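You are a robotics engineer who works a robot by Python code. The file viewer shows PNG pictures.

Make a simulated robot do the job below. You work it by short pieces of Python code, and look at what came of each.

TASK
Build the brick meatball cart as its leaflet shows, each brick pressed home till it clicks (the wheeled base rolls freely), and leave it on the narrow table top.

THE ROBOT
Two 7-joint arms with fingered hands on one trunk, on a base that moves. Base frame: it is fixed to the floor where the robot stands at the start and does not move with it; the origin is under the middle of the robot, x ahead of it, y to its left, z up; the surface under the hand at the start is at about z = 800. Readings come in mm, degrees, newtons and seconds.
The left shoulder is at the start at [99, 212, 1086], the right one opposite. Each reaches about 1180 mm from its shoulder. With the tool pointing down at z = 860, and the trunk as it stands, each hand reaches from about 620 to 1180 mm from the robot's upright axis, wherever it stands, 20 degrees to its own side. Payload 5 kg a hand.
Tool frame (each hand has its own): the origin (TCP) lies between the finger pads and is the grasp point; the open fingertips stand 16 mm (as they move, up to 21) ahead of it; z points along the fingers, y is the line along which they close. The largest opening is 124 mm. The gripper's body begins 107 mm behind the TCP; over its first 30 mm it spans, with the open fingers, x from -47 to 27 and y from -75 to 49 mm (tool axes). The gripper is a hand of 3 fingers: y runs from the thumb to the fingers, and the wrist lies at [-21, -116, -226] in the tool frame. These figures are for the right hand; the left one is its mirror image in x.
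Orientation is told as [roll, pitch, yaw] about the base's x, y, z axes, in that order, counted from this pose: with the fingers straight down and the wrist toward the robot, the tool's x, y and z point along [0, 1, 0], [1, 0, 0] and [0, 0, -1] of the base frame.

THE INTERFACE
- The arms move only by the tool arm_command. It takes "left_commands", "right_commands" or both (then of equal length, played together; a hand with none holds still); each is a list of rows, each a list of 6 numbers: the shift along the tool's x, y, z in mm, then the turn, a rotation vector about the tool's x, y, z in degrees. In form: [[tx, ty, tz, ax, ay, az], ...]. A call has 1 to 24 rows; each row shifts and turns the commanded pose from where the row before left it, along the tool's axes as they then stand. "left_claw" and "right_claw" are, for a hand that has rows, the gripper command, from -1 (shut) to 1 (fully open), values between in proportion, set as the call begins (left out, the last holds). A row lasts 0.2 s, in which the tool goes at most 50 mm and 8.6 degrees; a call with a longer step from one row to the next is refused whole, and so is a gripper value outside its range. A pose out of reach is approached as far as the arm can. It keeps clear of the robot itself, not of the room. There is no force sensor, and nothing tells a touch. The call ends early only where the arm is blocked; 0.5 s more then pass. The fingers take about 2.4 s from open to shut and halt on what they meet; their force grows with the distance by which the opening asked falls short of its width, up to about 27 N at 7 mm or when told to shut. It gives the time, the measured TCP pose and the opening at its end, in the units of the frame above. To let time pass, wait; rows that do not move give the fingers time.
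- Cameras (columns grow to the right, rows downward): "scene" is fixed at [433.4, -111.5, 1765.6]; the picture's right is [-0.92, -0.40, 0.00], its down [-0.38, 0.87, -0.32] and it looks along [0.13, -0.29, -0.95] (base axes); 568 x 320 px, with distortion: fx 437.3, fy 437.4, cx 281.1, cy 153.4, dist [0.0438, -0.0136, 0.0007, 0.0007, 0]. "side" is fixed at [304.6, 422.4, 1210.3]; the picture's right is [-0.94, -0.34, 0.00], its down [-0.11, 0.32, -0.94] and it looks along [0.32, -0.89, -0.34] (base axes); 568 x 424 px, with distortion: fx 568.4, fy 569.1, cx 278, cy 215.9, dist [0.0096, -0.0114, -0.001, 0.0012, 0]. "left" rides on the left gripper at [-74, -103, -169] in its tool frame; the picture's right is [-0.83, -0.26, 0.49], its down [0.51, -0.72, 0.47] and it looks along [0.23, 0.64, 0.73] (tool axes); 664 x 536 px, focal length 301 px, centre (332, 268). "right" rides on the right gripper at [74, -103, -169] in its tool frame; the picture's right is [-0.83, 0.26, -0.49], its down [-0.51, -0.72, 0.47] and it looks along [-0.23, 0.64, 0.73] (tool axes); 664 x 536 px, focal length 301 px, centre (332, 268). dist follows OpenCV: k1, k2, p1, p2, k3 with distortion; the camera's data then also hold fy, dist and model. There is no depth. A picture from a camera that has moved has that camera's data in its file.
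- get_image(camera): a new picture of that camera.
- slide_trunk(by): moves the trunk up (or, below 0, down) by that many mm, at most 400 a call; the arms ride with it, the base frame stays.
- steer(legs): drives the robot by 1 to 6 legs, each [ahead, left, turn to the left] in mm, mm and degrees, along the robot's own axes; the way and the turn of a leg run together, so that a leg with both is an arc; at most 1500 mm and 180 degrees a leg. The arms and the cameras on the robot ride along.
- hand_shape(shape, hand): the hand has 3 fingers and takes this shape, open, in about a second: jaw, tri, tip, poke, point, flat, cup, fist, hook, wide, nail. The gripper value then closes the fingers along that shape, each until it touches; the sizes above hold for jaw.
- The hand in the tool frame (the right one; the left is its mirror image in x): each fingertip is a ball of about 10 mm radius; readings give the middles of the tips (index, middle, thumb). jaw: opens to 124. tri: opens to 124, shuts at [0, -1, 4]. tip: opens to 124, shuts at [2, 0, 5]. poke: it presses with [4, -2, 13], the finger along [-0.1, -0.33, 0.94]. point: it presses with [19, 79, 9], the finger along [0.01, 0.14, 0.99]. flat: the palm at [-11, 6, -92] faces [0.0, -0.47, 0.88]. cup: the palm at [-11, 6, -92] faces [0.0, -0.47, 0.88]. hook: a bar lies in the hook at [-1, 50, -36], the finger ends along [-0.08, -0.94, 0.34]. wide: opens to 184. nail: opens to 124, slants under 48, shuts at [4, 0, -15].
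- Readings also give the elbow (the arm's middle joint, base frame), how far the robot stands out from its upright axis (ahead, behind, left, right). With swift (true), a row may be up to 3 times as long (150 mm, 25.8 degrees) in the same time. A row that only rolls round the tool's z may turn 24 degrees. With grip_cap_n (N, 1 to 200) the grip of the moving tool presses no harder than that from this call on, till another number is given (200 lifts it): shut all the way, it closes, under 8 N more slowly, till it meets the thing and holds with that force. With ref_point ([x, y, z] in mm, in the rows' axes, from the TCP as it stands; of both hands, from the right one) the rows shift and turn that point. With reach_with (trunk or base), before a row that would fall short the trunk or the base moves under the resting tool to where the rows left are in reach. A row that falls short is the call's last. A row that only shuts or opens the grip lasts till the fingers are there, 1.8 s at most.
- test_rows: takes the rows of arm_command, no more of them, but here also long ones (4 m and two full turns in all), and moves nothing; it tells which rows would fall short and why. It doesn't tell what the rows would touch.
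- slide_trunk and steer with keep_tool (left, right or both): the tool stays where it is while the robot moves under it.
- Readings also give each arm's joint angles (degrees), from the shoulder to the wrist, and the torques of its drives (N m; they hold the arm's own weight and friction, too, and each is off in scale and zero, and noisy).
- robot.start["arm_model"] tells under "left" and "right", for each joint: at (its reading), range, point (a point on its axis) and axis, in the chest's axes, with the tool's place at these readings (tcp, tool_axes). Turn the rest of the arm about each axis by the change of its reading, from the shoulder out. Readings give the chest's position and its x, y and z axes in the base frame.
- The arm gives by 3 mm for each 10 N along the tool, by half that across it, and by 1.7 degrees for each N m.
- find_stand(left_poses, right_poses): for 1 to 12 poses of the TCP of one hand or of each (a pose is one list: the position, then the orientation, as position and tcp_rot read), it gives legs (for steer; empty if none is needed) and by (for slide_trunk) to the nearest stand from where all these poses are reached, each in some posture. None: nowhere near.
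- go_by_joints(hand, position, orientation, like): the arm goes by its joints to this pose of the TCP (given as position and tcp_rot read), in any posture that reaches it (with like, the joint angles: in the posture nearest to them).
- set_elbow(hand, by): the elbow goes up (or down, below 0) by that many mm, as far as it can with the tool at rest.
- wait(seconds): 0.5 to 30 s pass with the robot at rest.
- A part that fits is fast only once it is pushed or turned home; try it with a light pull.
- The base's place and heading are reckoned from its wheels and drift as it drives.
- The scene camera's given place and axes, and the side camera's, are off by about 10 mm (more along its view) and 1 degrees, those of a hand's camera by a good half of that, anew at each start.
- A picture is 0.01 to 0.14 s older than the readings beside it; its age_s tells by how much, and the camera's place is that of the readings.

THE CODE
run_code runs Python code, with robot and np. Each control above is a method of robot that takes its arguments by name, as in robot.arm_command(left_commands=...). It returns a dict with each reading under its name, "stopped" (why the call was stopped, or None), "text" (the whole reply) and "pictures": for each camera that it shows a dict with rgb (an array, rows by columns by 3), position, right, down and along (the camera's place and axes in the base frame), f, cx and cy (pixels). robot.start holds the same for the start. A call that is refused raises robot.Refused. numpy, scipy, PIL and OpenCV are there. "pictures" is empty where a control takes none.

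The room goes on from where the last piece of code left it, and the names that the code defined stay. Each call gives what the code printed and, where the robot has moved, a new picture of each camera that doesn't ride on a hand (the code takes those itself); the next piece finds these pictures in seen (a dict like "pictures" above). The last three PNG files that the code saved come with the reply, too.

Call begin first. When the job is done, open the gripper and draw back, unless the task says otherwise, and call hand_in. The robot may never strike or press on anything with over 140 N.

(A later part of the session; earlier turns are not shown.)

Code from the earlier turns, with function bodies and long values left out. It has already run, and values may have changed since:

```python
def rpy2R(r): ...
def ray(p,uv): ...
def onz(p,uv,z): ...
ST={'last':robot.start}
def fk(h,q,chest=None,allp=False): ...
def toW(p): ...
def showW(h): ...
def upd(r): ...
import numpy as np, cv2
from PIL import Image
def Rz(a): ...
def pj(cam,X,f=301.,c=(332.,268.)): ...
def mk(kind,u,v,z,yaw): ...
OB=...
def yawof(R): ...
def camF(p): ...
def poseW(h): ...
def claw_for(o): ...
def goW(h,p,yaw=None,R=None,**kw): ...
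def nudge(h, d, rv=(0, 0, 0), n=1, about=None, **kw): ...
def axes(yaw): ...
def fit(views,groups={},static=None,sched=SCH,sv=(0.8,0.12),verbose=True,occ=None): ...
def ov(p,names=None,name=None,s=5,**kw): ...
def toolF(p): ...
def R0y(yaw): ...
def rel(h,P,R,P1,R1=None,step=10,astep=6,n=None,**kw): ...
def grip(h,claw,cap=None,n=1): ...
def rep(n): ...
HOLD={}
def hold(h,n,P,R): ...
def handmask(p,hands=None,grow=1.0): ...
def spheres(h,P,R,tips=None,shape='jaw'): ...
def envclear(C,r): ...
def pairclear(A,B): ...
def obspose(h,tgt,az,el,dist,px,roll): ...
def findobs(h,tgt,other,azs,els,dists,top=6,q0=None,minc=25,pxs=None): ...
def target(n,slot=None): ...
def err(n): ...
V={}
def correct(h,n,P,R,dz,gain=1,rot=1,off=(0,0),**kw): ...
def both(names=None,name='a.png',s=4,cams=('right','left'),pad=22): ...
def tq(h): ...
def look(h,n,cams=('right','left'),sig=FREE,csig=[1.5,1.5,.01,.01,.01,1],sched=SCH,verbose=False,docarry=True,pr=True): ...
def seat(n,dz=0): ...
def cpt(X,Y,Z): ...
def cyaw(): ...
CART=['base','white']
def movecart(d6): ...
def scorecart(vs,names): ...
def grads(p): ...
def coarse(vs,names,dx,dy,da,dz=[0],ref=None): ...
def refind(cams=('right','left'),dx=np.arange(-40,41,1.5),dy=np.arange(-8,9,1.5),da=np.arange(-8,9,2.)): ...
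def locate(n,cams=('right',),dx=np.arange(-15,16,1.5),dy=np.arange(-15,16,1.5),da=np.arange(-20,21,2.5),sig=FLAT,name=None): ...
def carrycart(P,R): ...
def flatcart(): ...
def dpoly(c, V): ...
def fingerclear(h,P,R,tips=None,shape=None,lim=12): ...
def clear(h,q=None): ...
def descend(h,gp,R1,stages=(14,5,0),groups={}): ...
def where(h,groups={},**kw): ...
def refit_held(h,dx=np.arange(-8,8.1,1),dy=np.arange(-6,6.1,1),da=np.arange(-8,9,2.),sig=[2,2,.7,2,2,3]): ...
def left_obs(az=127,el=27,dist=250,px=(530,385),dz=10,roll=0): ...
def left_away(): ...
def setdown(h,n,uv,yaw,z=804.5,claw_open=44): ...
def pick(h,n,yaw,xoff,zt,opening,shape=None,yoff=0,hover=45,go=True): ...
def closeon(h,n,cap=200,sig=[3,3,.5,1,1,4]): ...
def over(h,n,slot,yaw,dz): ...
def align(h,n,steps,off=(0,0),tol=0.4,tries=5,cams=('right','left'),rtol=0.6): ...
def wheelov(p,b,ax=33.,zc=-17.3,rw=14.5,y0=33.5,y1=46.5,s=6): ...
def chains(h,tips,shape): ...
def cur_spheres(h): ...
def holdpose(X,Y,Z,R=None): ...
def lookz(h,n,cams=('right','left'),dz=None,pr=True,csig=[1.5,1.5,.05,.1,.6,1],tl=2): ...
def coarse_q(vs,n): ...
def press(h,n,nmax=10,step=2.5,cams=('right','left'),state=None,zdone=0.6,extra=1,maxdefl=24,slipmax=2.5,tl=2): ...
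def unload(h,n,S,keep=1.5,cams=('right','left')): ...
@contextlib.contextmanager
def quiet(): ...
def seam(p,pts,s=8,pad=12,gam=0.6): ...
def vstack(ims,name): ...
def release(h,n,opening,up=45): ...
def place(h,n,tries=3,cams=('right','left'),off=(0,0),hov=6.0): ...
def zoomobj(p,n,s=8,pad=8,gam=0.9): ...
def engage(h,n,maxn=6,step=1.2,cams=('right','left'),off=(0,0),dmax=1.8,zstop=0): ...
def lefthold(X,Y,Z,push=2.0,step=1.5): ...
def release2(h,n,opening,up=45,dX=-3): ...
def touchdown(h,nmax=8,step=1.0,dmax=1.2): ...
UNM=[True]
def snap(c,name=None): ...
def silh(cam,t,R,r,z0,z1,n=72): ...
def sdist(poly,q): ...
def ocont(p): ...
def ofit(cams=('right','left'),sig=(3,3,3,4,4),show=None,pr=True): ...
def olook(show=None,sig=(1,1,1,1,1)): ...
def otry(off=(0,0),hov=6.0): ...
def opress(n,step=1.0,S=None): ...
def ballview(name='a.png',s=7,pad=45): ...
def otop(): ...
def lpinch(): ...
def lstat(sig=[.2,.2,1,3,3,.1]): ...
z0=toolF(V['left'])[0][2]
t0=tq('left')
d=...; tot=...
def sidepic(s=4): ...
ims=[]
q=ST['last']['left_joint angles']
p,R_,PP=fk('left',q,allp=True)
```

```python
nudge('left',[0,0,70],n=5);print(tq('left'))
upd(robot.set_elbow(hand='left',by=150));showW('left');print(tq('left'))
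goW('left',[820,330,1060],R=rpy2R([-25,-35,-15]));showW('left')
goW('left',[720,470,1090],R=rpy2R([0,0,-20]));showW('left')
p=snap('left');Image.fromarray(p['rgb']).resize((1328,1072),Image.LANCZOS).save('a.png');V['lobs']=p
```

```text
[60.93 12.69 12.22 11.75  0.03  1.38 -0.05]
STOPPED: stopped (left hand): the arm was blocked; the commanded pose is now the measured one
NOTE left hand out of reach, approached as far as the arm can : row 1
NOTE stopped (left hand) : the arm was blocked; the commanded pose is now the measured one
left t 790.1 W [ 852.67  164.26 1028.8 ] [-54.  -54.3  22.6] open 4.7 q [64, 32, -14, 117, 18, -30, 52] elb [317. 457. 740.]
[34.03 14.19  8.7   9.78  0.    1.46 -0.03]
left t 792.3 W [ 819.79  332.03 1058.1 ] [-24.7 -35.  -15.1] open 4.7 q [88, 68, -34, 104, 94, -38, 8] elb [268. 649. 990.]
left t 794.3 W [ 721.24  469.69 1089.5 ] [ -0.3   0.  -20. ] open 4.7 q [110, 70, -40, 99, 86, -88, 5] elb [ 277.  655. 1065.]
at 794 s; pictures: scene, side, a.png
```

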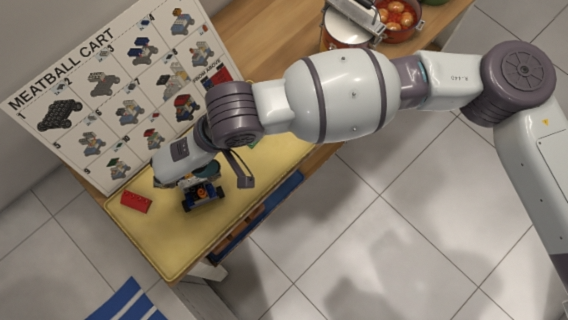

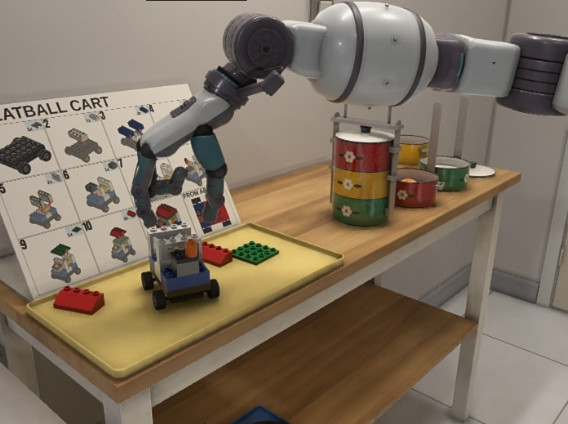

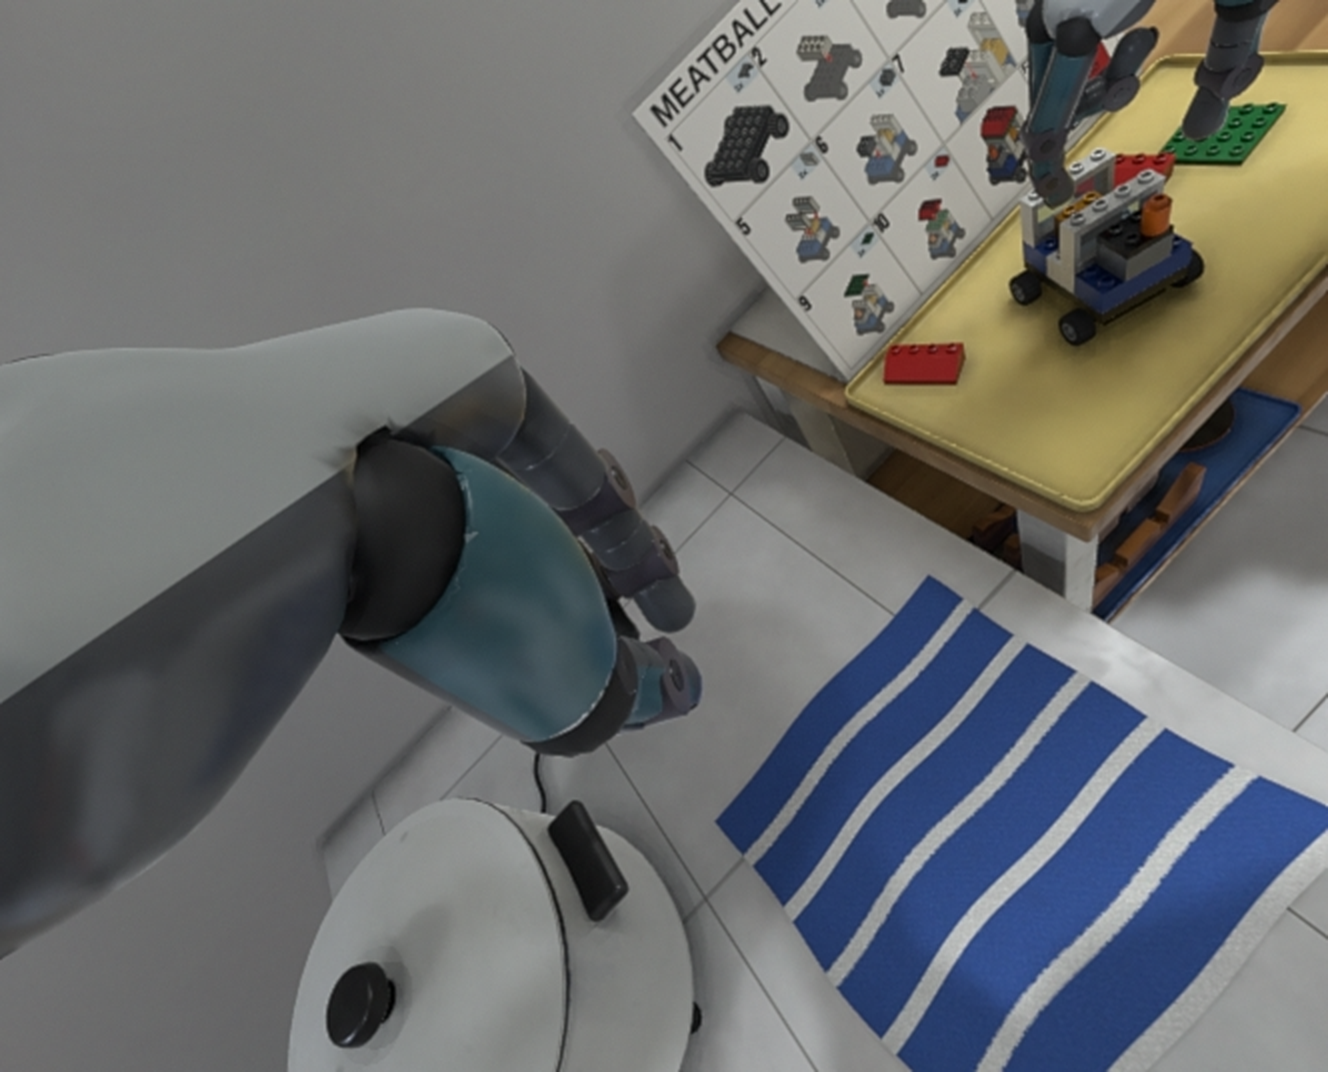

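```python
ps=seen['scene'];pd=seen['side'];pl=V['lobs']
Image.fromarray(ps['rgb'][240:320,70:260]).resize((1520,640),Image.LANCZOS).save('a.png')
Image.fromarray(pd['rgb'][340:424,0:140]).resize((1120,672),Image.LANCZOS).save('b.png')
```

```text
at 794 s; pictures: a.png, b.png
```

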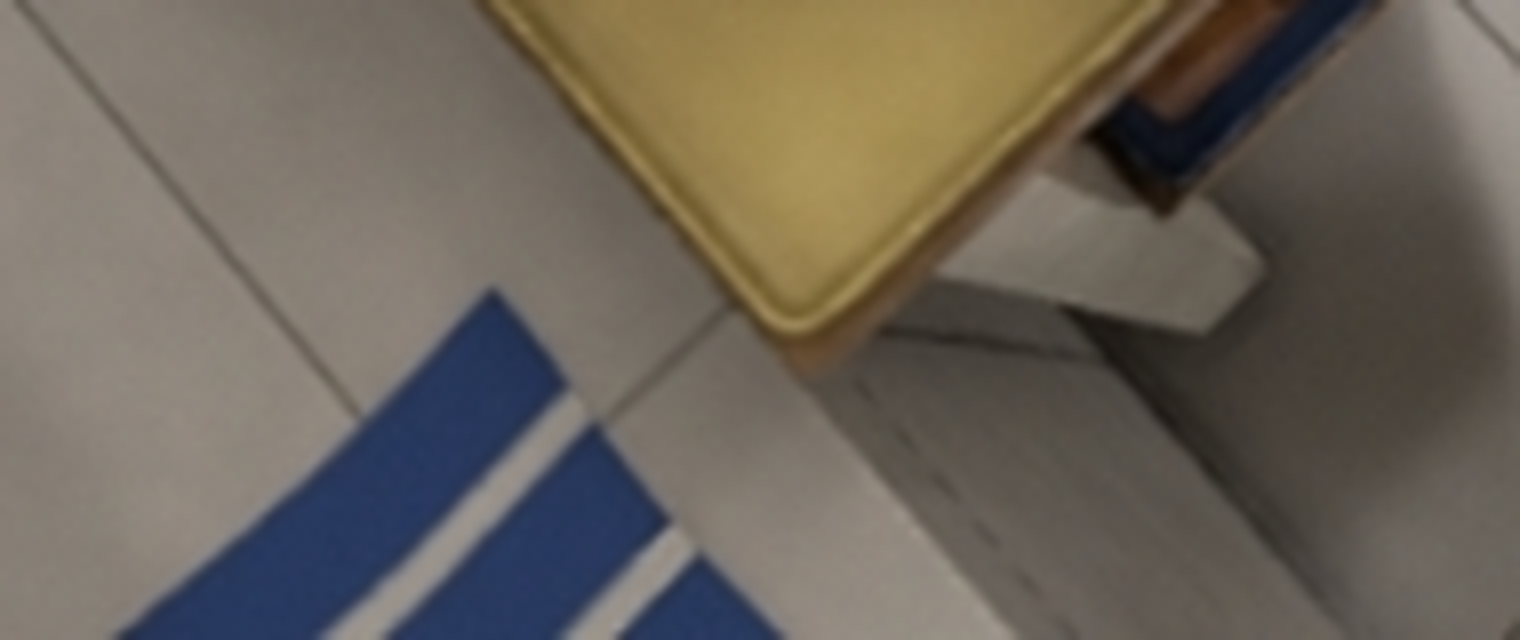

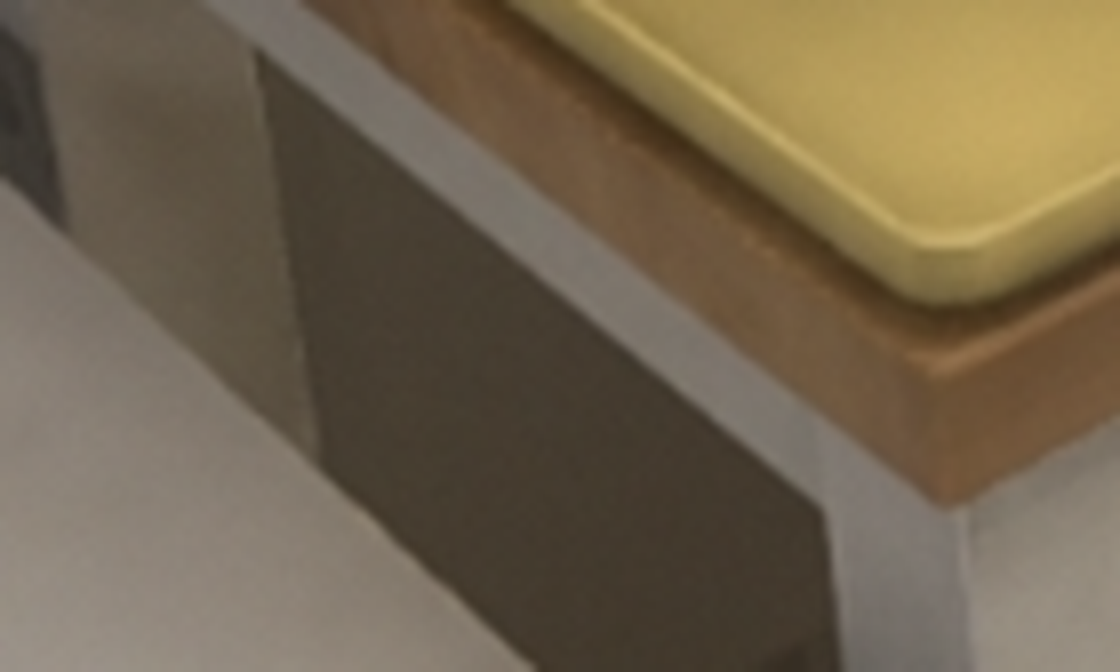

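```python
def tri2(obs):
    A=np.zeros((3,3));b=np.zeros(3)
    for p,uv in obs:
        r_=ray(p,np.array(uv,float));o,d=(r_ if isinstance(r_,tuple) else (np.array(p['position']),r_));d=d/np.linalg.norm(d);M=np.eye(3)-np.outer(d,d);A+=M;b+=M@o
    return np.linalg.solve(A,b)
X=tri2([(ps,(70+493/8-.5,240+288/8-.5)),(pl,(930/2,576/2))]);print('towel corner',toW(X))
X2=tri2([(ps,(70+700/8-.5,240+552/8-.5)),(pl,(1029/2,645/2))]);print('stripe',toW(X2))
zc=X[2]-2
for uv in [(870,485),(1090,615),(1328,745),(716,822),(1328,810),(575,800)]:print(uv,toW(onz(pl,np.array(uv)/2.,zc)))
goW('left',[600,520,1110],R=rpy2R([0,25,-35]));showW('left')
p=snap('left');Image.fromarray(p['rgb']).resize((1328,1072),Image.LANCZOS).save('a.png');V['lobs2']=p
```

```text
towel corner [830.89 285.78 701.76]
stripe [732.21 287.46 696.86]
(870, 485) [[951.71 238.73 699.76]]
(1090, 615) [[716.03 239.69 699.76]]
(1328, 745) [[567.71 234.2  699.76]]
(716, 822) [[820.12 591.76 699.76]]
(1328, 810) [[548.28 270.43 699.76]]
(575, 800) [[945.99 703.17 699.76]]
left t 795.8 W [ 601.97  518.6  1112.4 ] [ -0.1  24.6 -35.2] open 4.7 q [124, 72, -51, 96, 96, -114, -9] elb [ 272.  657. 1104.]
at 796 s; pictures: scene, side, a.png
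```

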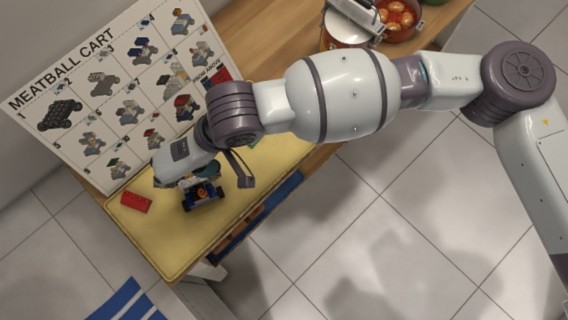

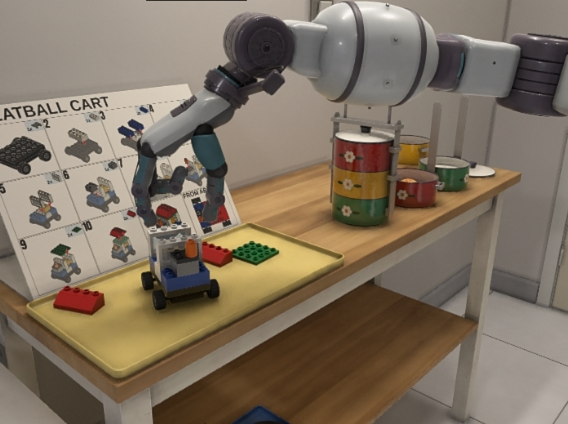

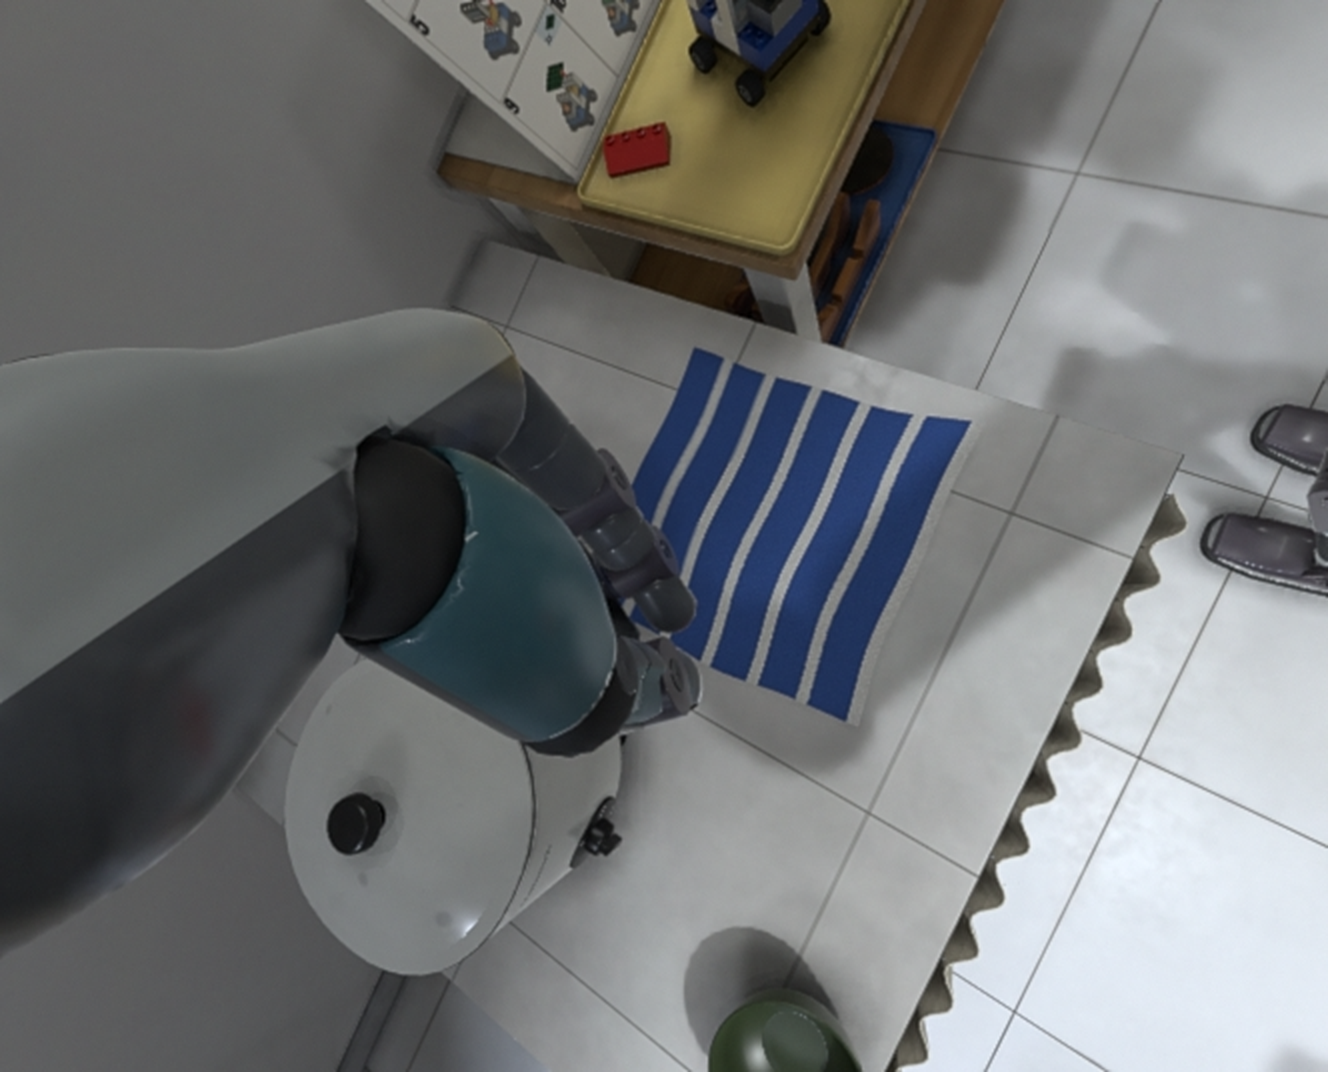

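```python
p=V['lobs2']
for uv,z in [((1183,455),700),((890,1060),700),((970,422),700),((855,725),700),((790,1010),760),((355,822),960),((600,840),760)]:print(uv,toW(onz(p,np.array(uv)/2.,z)))
def counterclear(q=None):
    q=ST['last']['left_joint angles'] if q is None else q
    p,R,P=fk('left',q,allp=True);P=toW(P);s=np.linspace(0,1,21);pts=P[3]+(P[5]-P[3])*s[:,None]
    rad=np.interp(s,[0,.15,.3,.45,.6,.75,.85,1],[80,60,60,78,82,72,55,62])
    d=np.linalg.norm(np.maximum(np.c_[350-pts[:,0],235-pts[:,1],pts[:,2]-702],0),axis=1)
    return round((d-rad).min())
print(counterclear([59.0, 30.3, -14.8, 112.9, 15.3, -22.1, 50.2]),counterclear([64,32,-14,117,18,-30,52]),counterclear([67, 41, -26, 111, 20, -28, 55]),counterclear([88, 52, -52, 101, 52, -14, 40]),counterclear())
```

```text
(1183, 455) [[383.23 242.11 700.  ]]
(890, 1060) [[379.89 815.01 700.  ]]
(970, 422) [[544.96 271.5  700.  ]]
(855, 725) [[520.76 573.74 700.  ]]
(790, 1010) [[473.06 797.42 760.  ]]
(355, 822) [[794.35 759.97 960.  ]]
(600, 840) [[679.59 775.83 760.  ]]
-24 -30 11 127 328
at 796 s; pictures: none, as the robot has not moved
```

```python
goW('left',[760,440,1080],R=rpy2R([-15,-20,-15]));goW('left',[820,470,1030],R=rpy2R([-33,-44,-9]));showW('left');print(counterclear())
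nudge('right',[0,0,10],n=1);goW('right',[850,-70,940],15)
yw=yawof(OB['green']['R'])
gp=pick('right','green',yw,2.0,17,78,'jaw',hover=50);print(clear('right'))
yw=yawof(OB['green']['R'])
P,R=descend('right',gp,R0y(yw),stages=(14,5,1.5))
P,R,d=touchdown('right',nmax=7,dmax=2.0)
both(['green'],'a.png',cams=('right',),s=4,pad=50)
```

```text
left t 799.5 W [ 819.76  470.43 1029.3 ] [-33.1 -44.1  -9.3] open 4.7 q [83, 79, -41, 92, 151, -28, -44] elb [ 197.  677. 1026.]
269
 grip 79.0 [[7.9, 48.8, 4.4], [-16.2, 49.5, 5.2], [0.0, -50.0, 4.2]]
right t 807.2 W [ 861.94 -134.17  863.2 ] [0.  0.2 5. ] open 78.8 q [130, 43, -96, 99, 62, -65, 59] elb [ 472. -512. 1112.]
 coarse green [0. 1. 0. 0.] 1425.0 1133.0
 fit {'green': ['372:0.16']}
   green d [ 0.06 -0.73  0.   -0.   -0.    0.01] sd [0.13 0.12 0.01 0.01 0.01 0.19]
   dv [[-0.47, -1.13, 0.3, -0.04, 0.02, -0.05]]
  green [ 862.12 -136.69  804.46] yaw 4.88 tilt [-0. -0.]
  clear: thumb0:green 8.3,floor 1.8 | index0:green 8.1,floor 2.6 | middle0:green 8.5,floor 1.8
[ 85. 168.]
 at [ 861.16 -135.78  823.82] [-0.12  0.12  4.75] want [ 861.95 -134.7   821.46] [ 75. 135.]
  z 822.38 defl -0.4 [[7.9, 48.8, 4.4], [0.0, -50.0, 4.2]]
  z 821.32 defl -0.5 [[7.9, 48.8, 4.4], [0.0, -50.0, 4.2]]
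  z 820.45 defl -0.4 [[7.9, 48.8, 4.4], [0.0, -50.0, 4.2]]
  z 820.3 defl 0.5 [[7.9, 48.8, 4.4], [0.0, -50.0, 4.2]]
  z 820.0 defl 1.2 [[7.9, 48.8, 4.4], [0.0, -50.0, 4.2]]
  z 819.84 defl 2.0 [[7.9, 48.8, 4.4], [0.0, -50.0, 4.2]]
at 813 s; pictures: scene, side, a.png
```

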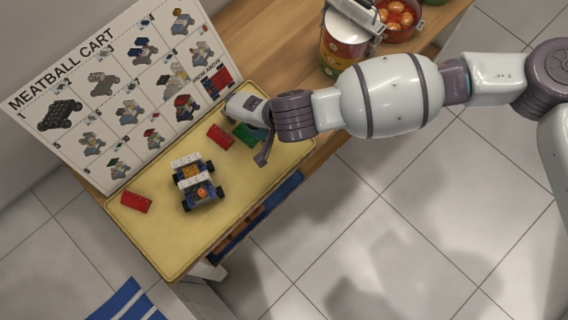

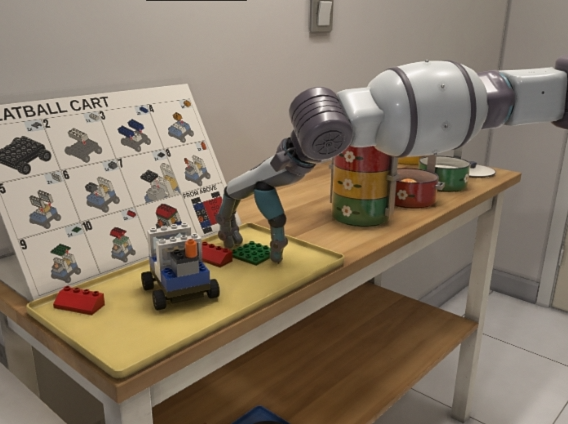

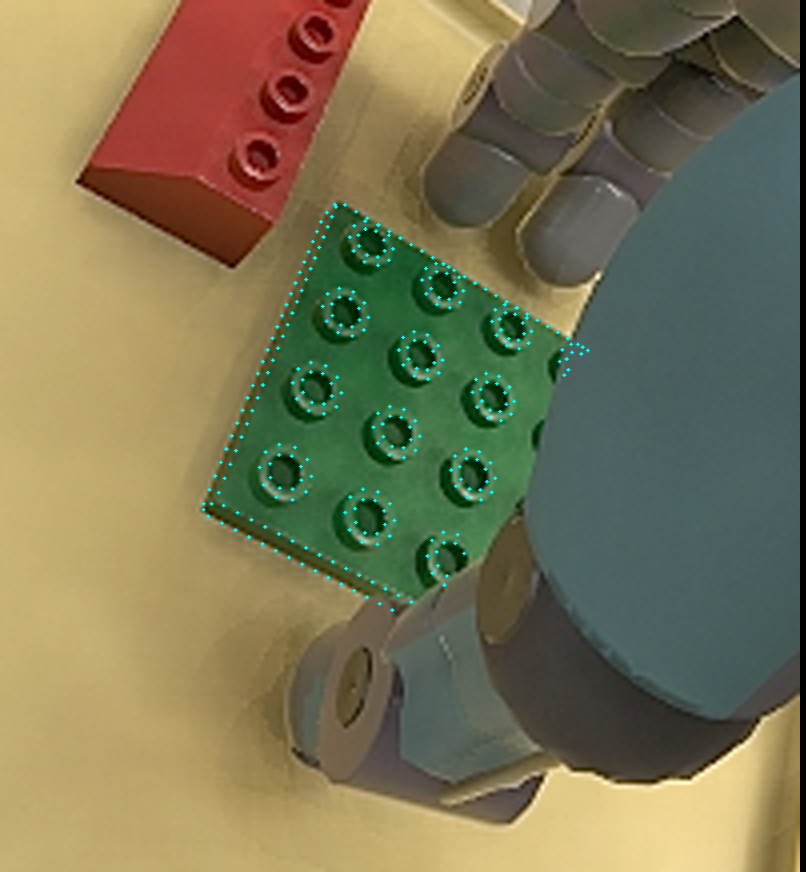

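```python
grip('right',-1,5,4)
P,R,p=where('right');hold('right','green',P,R);refit_held('right',dx=np.arange(-3,3.1,1),dy=np.arange(-3,3.1,1),sig=[2,2,.5,1,1,3])
nudge('right',[0,0,8],n=3);print(ST['last']['right_opening'],ST['last']['right_fingertips'])
def heldz(h='right'):
    n=HOLD[h][0];P,R,p=where(h);_,t,Rr_=HOLD[h];best=None
    for dz in np.arange(-8,2.1,1):
        OB[n]=dict(kind=OB[n]['kind'],t=P+R@t+[0,0,dz],R=R@Rr_)
        s=scorecart([p],[n]) if False else None
    OB[n]=dict(kind=OB[n]['kind'],t=P+R@t,R=R@Rr_);fit([p],{'p':([n],[2,2,3,4,4,3])},verbose=True);P,R=toolF(p);hold(h,n,P,R);rep(n);print('  inhand',HOLD[h][1],ST['last'][h+'_opening'])
heldz();upd(robot.wait(seconds=2));heldz()
both(['green'],'a.png',cams=('right',),s=4,pad=50)
```

```text
grip 57.2 [[7.3, 37.3, 4.7], [-16.1, 36.4, 5.4], [-0.1, -40.4, 2.9]]
 coarse green [-3.  0.  0. -2.] 964.0 410.0
 fit {'green': ['273:0.16']}
   p d [ 0.93  0.21  0.09 -0.33 -0.15  0.85] sd [0.32 0.18 0.42 0.55 0.38 0.24]
   dv [[-0.62, -0.78, -0.91, -0.31, -0.02, -0.07]]
  green [ 860.   -136.67  804.49] yaw 3.66 tilt [-0.33 -0.18]
  inhand [-1.12 -1.92 15.93]
46.5 [[7.7, 29.7, 3.7], [-14.8, 31.1, 3.7], [-1.0, -33.4, 3.1]]
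 fit {'green': ['204:0.58']}
   p d [-0.74  1.3   1.47 -6.49 -1.21 -1.53] sd [0.79 0.29 1.17 1.12 1.08 0.33]
   dv [[-0.27, -1.59, -0.04, -0.26, 0.02, -0.2]]
  green [ 858.88 -135.38  811.64] yaw 2.15 tilt [-6.89 -1.03]
  inhand [ 0.22 -2.56 14.44] 46.5
 fit {'green': ['191:0.46']}
   p d [-0.12  0.09  0.35 -3.77  0.59  0.63] sd [0.86 0.28 1.29 1.06 1.3  0.36]
   dv [[-1.62, -1.42, -0.05, -0.25, 0.05, -0.14]]
  green [ 858.99 -135.26  813.02] yaw 2.8 tilt [-10.57  -0.64]
  inhand [ 0.31 -2.68 14.09] 40.0
at 817 s; pictures: scene, side, a.png
```

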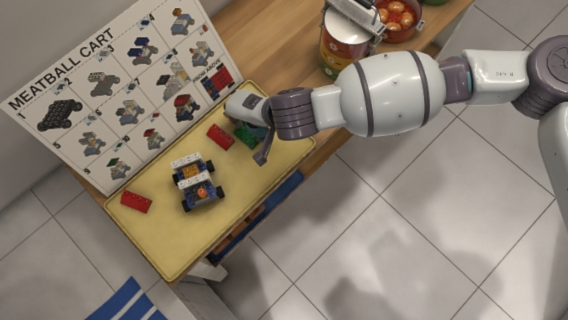

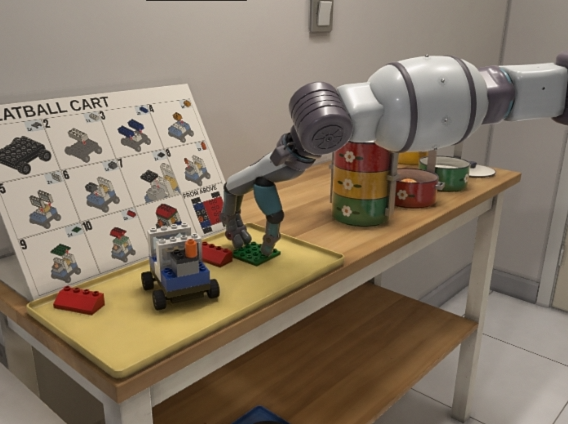

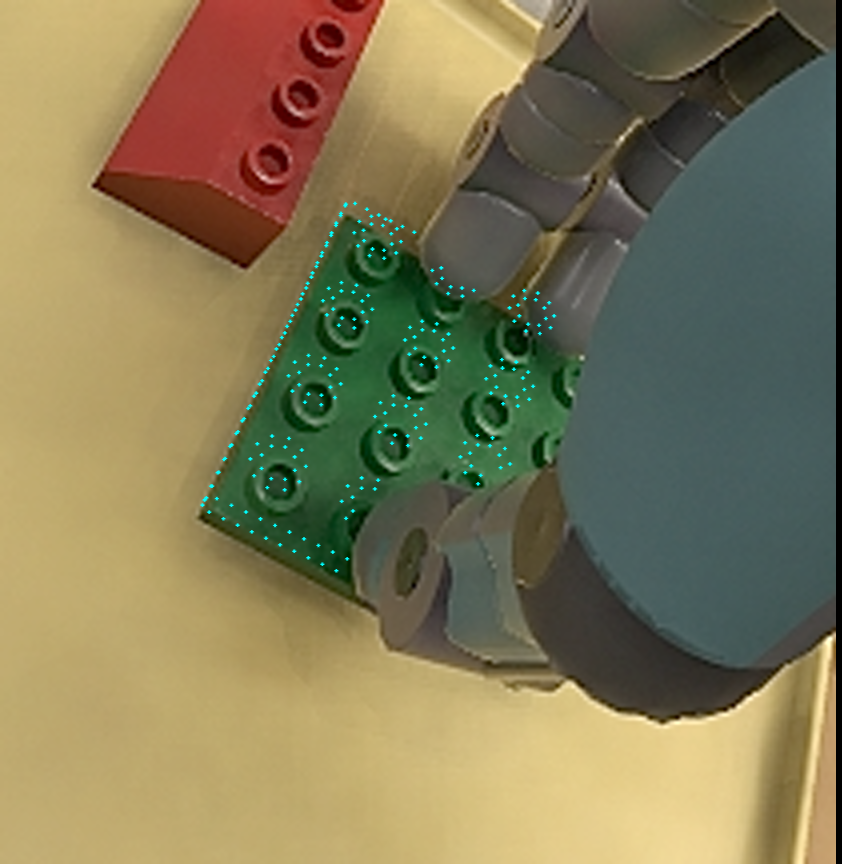

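```python
HOLD.pop('right');OB['green']=mk(OB['green']['kind'],860,-136.7,804.46,3.7)
nudge('right',[0,0,45],n=4,claw=claw_for(60),grip_cap_n=200)
locate('green',dx=np.arange(-6,6.1,1),dy=np.arange(-6,6.1,1),da=np.arange(-6,7,1.5))
upd(robot.hand_shape(shape='nail',hand='right'));grip('right',claw_for(51),200,2);grip('right',claw_for(51),200,2)
yw=yawof(OB['green']['R']);ex,ey=axes(yw)
gp=OB['green']['t']+ex*(-2.8)+ey*(-0.8)+[0,0,9]
P,R=descend('right',gp,R0y(yw),stages=(20,6))
print(R.T@(OB['green']['t']-P),ST['last']['right_fingertips'])
Image.fromarray(ov(V['right'],['green'],s=6,pad=40)).save('a.png')
```

```text
coarse green [-1.  0.  0.  0.] 1462.0 574.0
 fit {'green': ['346:0.15']}
   green d [ 0.09 -0.48  0.   -0.   -0.    0.12] sd [0.13 0.13 0.01 0.01 0.01 0.2 ]
   dv [[-0.96, -1.75, -0.42, -0.08, -0.15, 0.0]]
  green [ 859.09 -137.24  804.46] yaw 3.82 tilt [-0. -0.]
 grip 51.7 [[2.2, 35.4, -10.9], [-13.2, -2.6, -56.9], [2.3, -37.1, -13.0]]
 grip 51.3 [[3.4, 35.1, -12.7], [-13.2, -2.6, -56.9], [2.6, -36.6, -14.7]]
 at [ 857.9  -139.43  820.62] [-0.21 -0.09  3.63] want [ 858.48 -140.09  813.46] [ 76. 134.]
[ 2.17  1.3  16.15] [[3.4, 35.1, -12.7], [-13.2, -2.6, -56.9], [2.6, -36.6, -14.7]]
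at 824 s; pictures: scene, side, a.png
```

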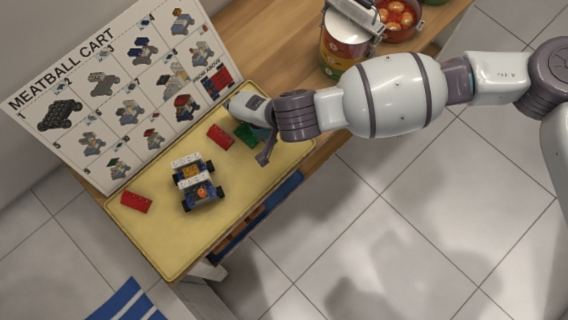

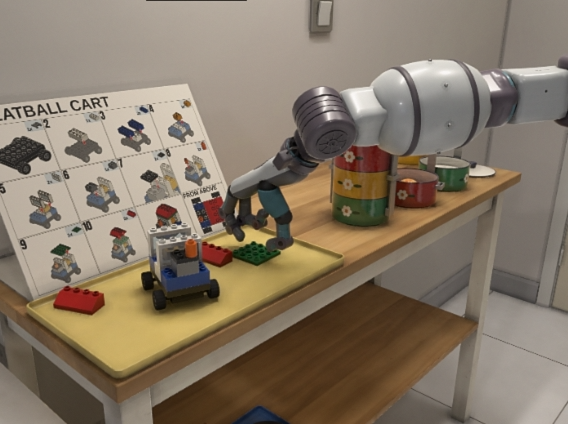

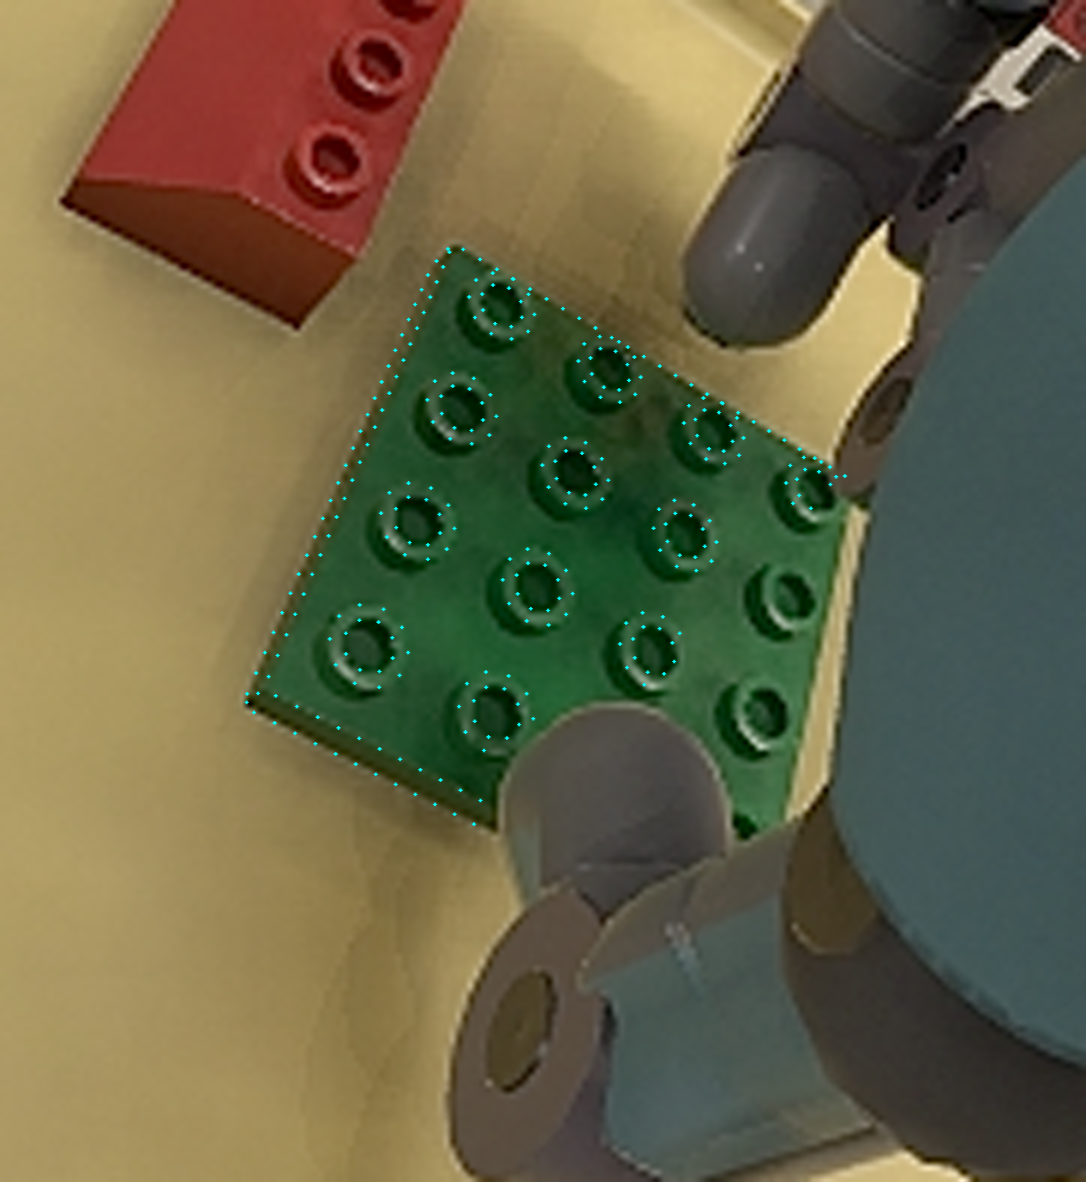

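```python
grip('right',claw_for(49.8),200,3);grip('right',claw_for(49.8),200,1)
tp=np.array(ST['last']['right_fingertips']);ym=((tp[0,1]-3.7)+(tp[2,1]+6))/2;print('span',(tp[0,1]-3.7)-(tp[2,1]+6),ym)
gp=OB['green']['t']+ex*(-3.0)+ey*(-ym)+[0,0,9.5]
for k in range(3):
    P,R,_=where('right');e=gp-P
    if np.abs(e[:2]).max()<0.35 and k>0:break
    rel('right',P,R,P+e*[.8,.8,1]+[0,0,0.8*(k%2)],n=1)
P,R,_=where('right');print(R.T@(OB['green']['t']-P))
P,R,d=touchdown('right',nmax=10,dmax=1.8)
print(R.T@(OB['green']['t']-P))
Image.fromarray(ov(V['right'],['green'],s=6,pad=40)).save('a.png')
```

```text
grip 50.3 [[2.5, 35.2, -13.1], [-13.2, -2.6, -56.9], [2.2, -34.5, -14.9]]
 grip 50.3 [[2.5, 35.2, -13.1], [-13.2, -2.6, -56.9], [2.2, -34.5, -14.9]]
span 60.0 1.5000000000000018
[2.97 1.19 9.69]
  z 812.2 defl -1.0 [[2.5, 35.2, -13.1], [2.2, -34.5, -14.9]]
  z 811.86 defl -0.3 [[2.5, 35.2, -13.1], [2.2, -34.5, -14.9]]
  z 810.66 defl -0.5 [[2.5, 35.2, -13.1], [2.2, -34.5, -14.9]]
  z 810.66 defl 0.5 [[2.5, 35.2, -13.1], [2.2, -34.5, -14.9]]
  z 808.57 defl -0.6 [[2.5, 35.2, -13.1], [2.2, -34.5, -14.9]]
  z 808.23 defl 0.1 [[2.5, 35.2, -13.1], [2.2, -34.5, -14.9]]
  z 808.13 defl 1.0 [[2.5, 35.2, -13.1], [2.2, -34.5, -14.9]]
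  z 807.75 defl 1.6 [[2.5, 35.2, -13.1], [2.2, -34.5, -14.9]]
  z 807.56 defl 2.4 [[2.5, 35.2, -13.1], [2.2, -34.5, -14.9]]
[2.45 1.26 3.1 ]
at 831 s; pictures: scene, side, a.png
```

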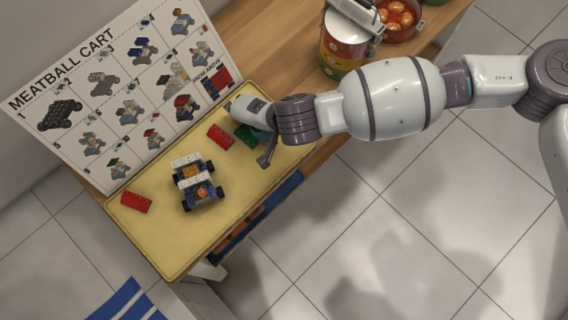

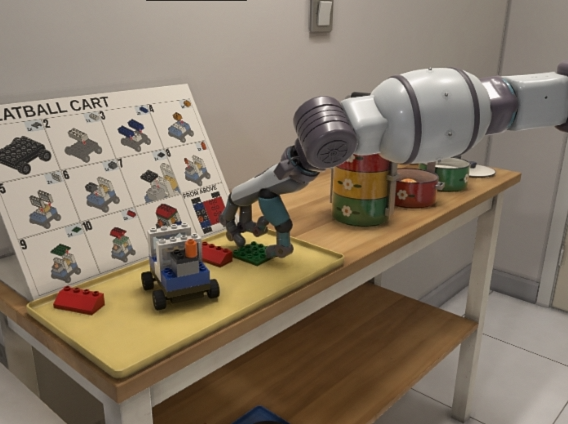

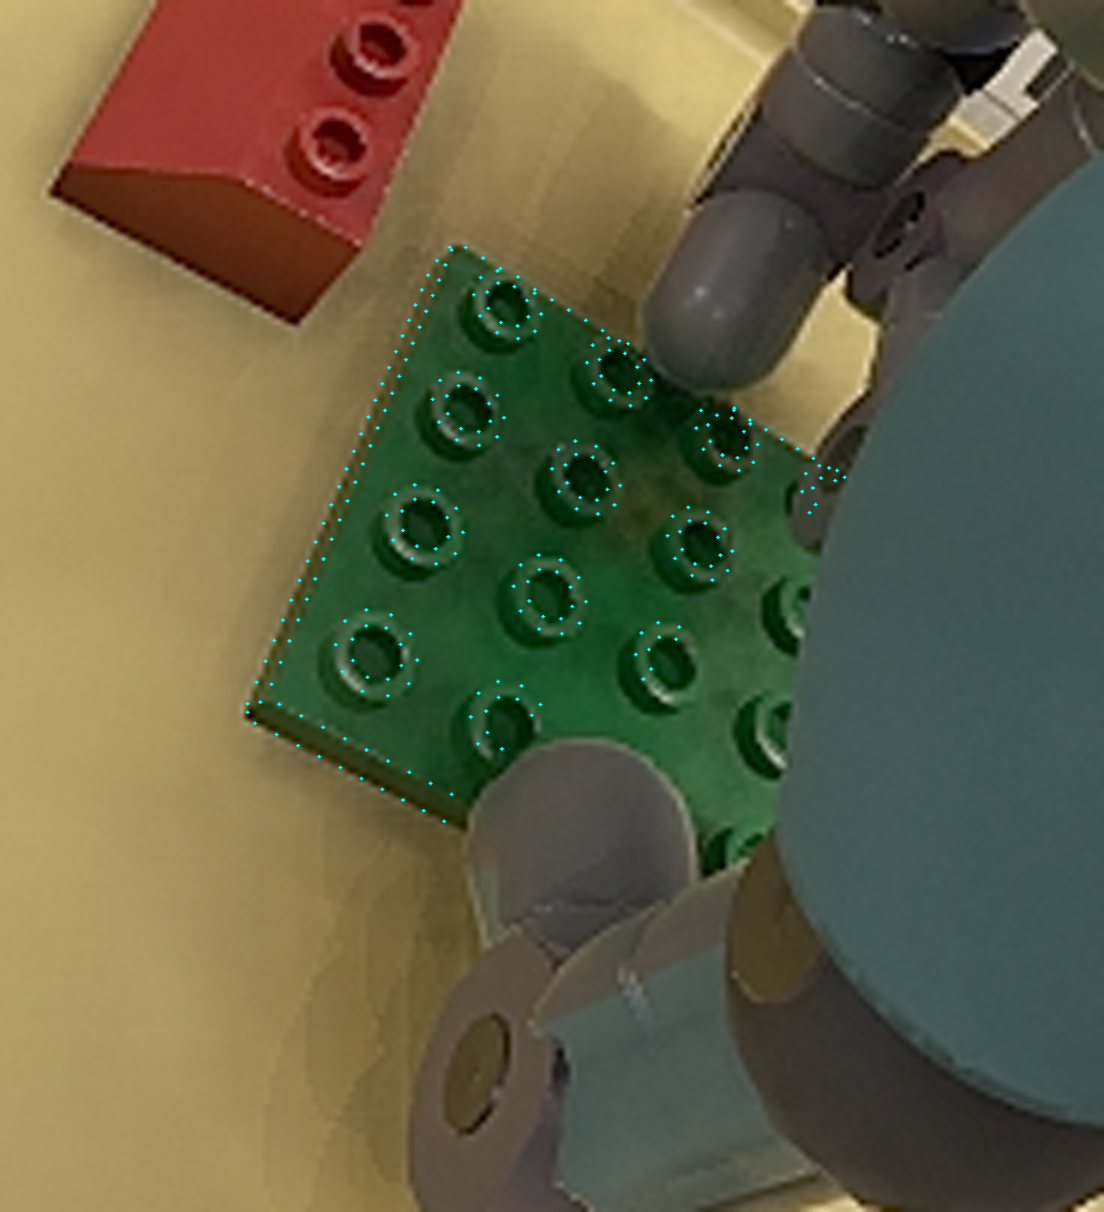

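```python
grip('right',-1,5,3)
P,R,p=where('right');hold('right','green',P,R);refit_held('right',dx=np.arange(-3,3.1,1),dy=np.arange(-3,3.1,1),sig=[2,2,.5,1,1,3])
nudge('right',[0,0,8],n=2);print(ST['last']['right_opening'],ST['last']['right_fingertips'])
heldz();upd(robot.wait(seconds=2));heldz();print(ST['last']['right_fingertips'])
Image.fromarray(ov(V['right'],['green'],s=6,pad=40)).save('a.png')
```

```text
grip 49.2 [[3.1, 34.1, -13.9], [-13.2, -3.5, -66.6], [2.6, -35.8, -14.7]]
 coarse green [-1.  0.  0.  0.] 998.0 450.0
 fit {'green': ['263:0.18']}
   p d [ 0.09 -0.16  0.08 -0.53 -0.28  0.01] sd [0.33 0.17 0.41 0.47 0.35 0.23]
   dv [[-0.44, -0.92, -0.82, -0.29, -0.03, -0.19]]
  green [ 857.85 -137.42  804.43] yaw 3.71 tilt [-0.49 -0.26]
  inhand [2.23 0.52 2.29]
46.6 [[3.1, 34.1, -13.9], [-13.3, -2.9, -69.2], [2.4, -34.0, -16.2]]
 fit {'green': ['241:0.45']}
   p d [-0.87 -0.21  0.84  1.26 -1.8   0.05] sd [0.67 0.28 0.92 0.67 0.61 0.28]
   dv [[0.57, -1.02, -0.26, -0.22, -0.14, -0.15]]
  green [ 856.25 -138.55  811.6 ] yaw 3.8 tilt [ 0.65 -1.92]
  inhand [ 2.07 -0.36  1.45] 46.6
 fit {'green': ['249:0.38']}
   p d [-0.2   0.05  0.3  -0.03  0.17 -0.08] sd [0.65 0.27 0.9  0.65 0.6  0.28]
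   dv [[0.59, -0.94, -0.35, -0.25, -0.12, -0.2]]
  green [ 856.01 -138.52  811.32] yaw 3.67 tilt [ 0.59 -1.69]
  inhand [ 2.12 -0.56  1.15] 46.3
[[3.1, 34.1, -13.9], [-13.3, -2.9, -69.2], [2.4, -34.0, -16.2]]
at 835 s; pictures: scene, side, a.png
```

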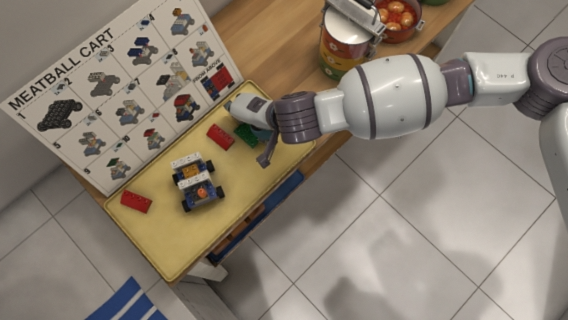

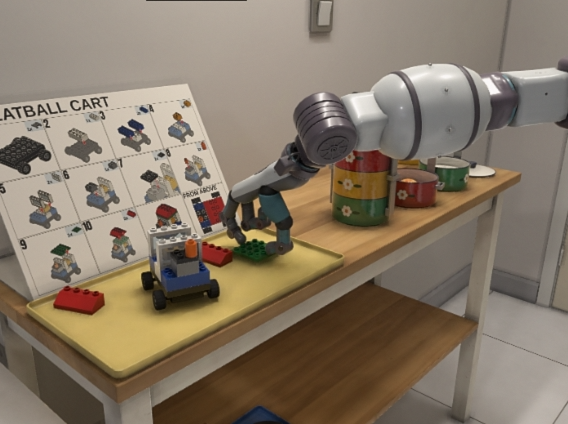

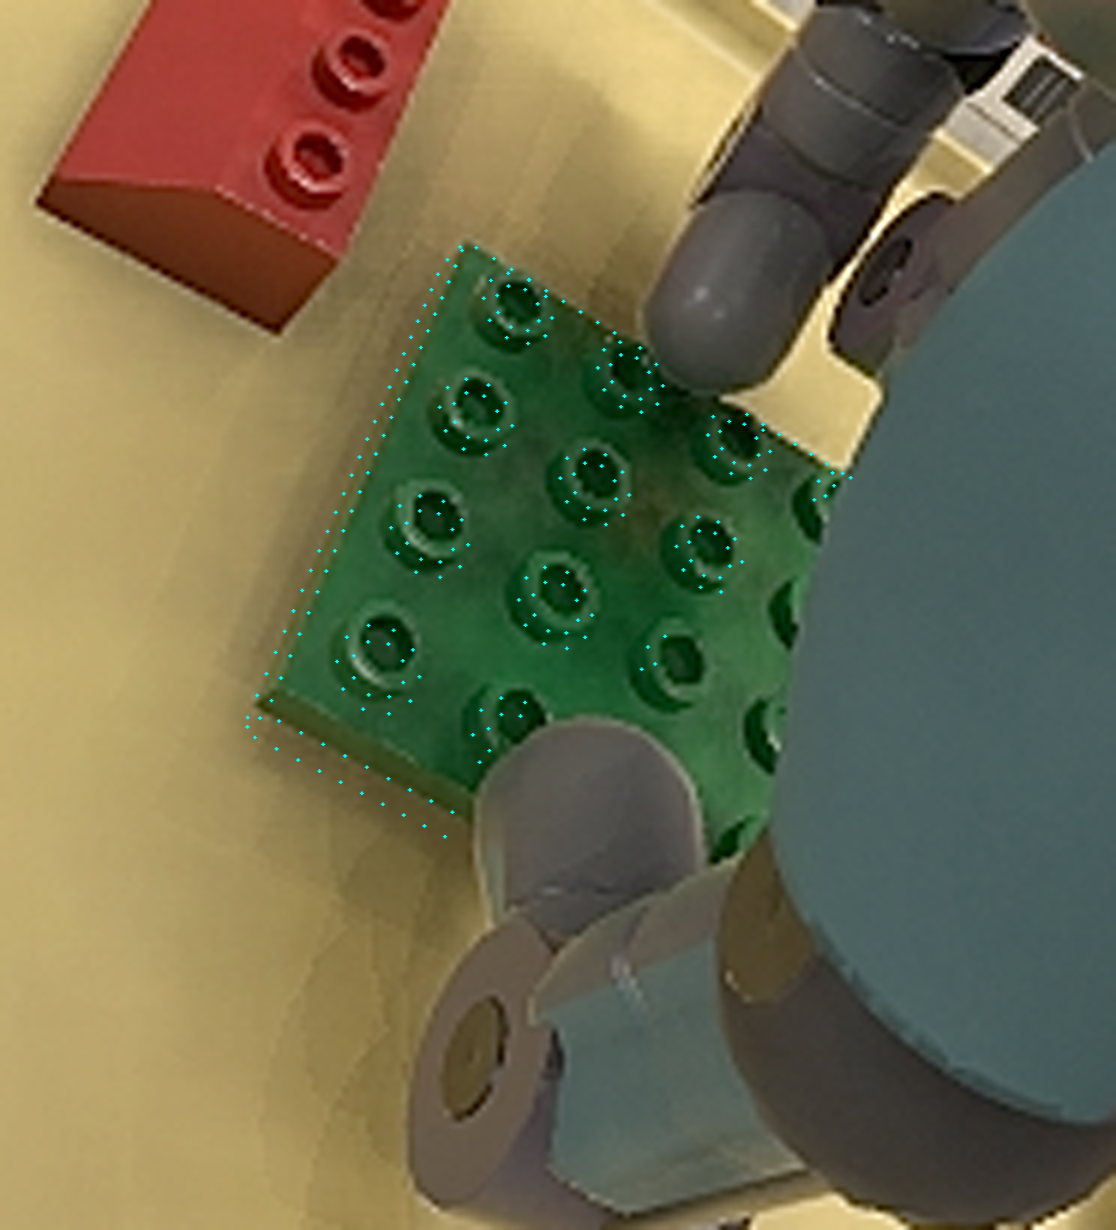

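```python
P,R=toolF(V['right']);OB['green']['R']=Rz(3.7);OB['green']['t']=P+R@[2.2,0.5,1.5];hold('right','green',P,R)
refit_held('right',dx=np.arange(-3,3.1,.7),dy=np.arange(-3,3.1,.7),da=[-1,0,1],sig=[2,2,2,3,3,3]);heldz()
upd(robot.wait(seconds=3));heldz();print(ST['last']['right_fingertips'])
Image.fromarray(ov(V['right'],['green'],s=6,pad=20)).save('a.png')
```

```text
coarse green [ 0.5 -0.9  0.  -1. ] 908.0 566.0
 fit {'green': ['252:0.17']}
   p d [ 0.16  0.44 -0.24 -0.61  1.56  0.04] sd [0.55 0.23 0.74 0.56 0.46 0.23]
   dv [[0.59, -0.94, -0.35, -0.25, -0.12, -0.2]]
  green [ 857.79 -138.81  810.73] yaw 2.73 tilt [-0.61  1.56]
  inhand [1.73 1.19 1.74]
 fit {'green': ['255:0.17']}
   p d [ 0.01 -0.   -0.01 -0.04  0.03 -0.01] sd [0.57 0.24 0.77 0.56 0.47 0.23]
   dv [[0.59, -0.91, -0.36, -0.25, -0.12, -0.21]]
  green [ 857.79 -138.81  810.72] yaw 2.72 tilt [-0.65  1.59]
  inhand [1.72 1.2  1.75] 46.3
 fit {'green': ['252:0.17']}
   p d [-0.01  0.    0.01  0.02 -0.01 -0.  ] sd [0.57 0.24 0.77 0.57 0.47 0.23]
   dv [[0.59, -0.93, -0.31, -0.25, -0.14, -0.2]]
  green [ 857.8  -138.8   810.69] yaw 2.72 tilt [-0.62  1.57]
  inhand [1.72 1.19 1.74] 46.3
[[3.1, 34.1, -13.9], [-13.3, -2.9, -69.2], [2.4, -34.0, -16.2]]
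at 838 s; pictures: scene, side, a.png
```

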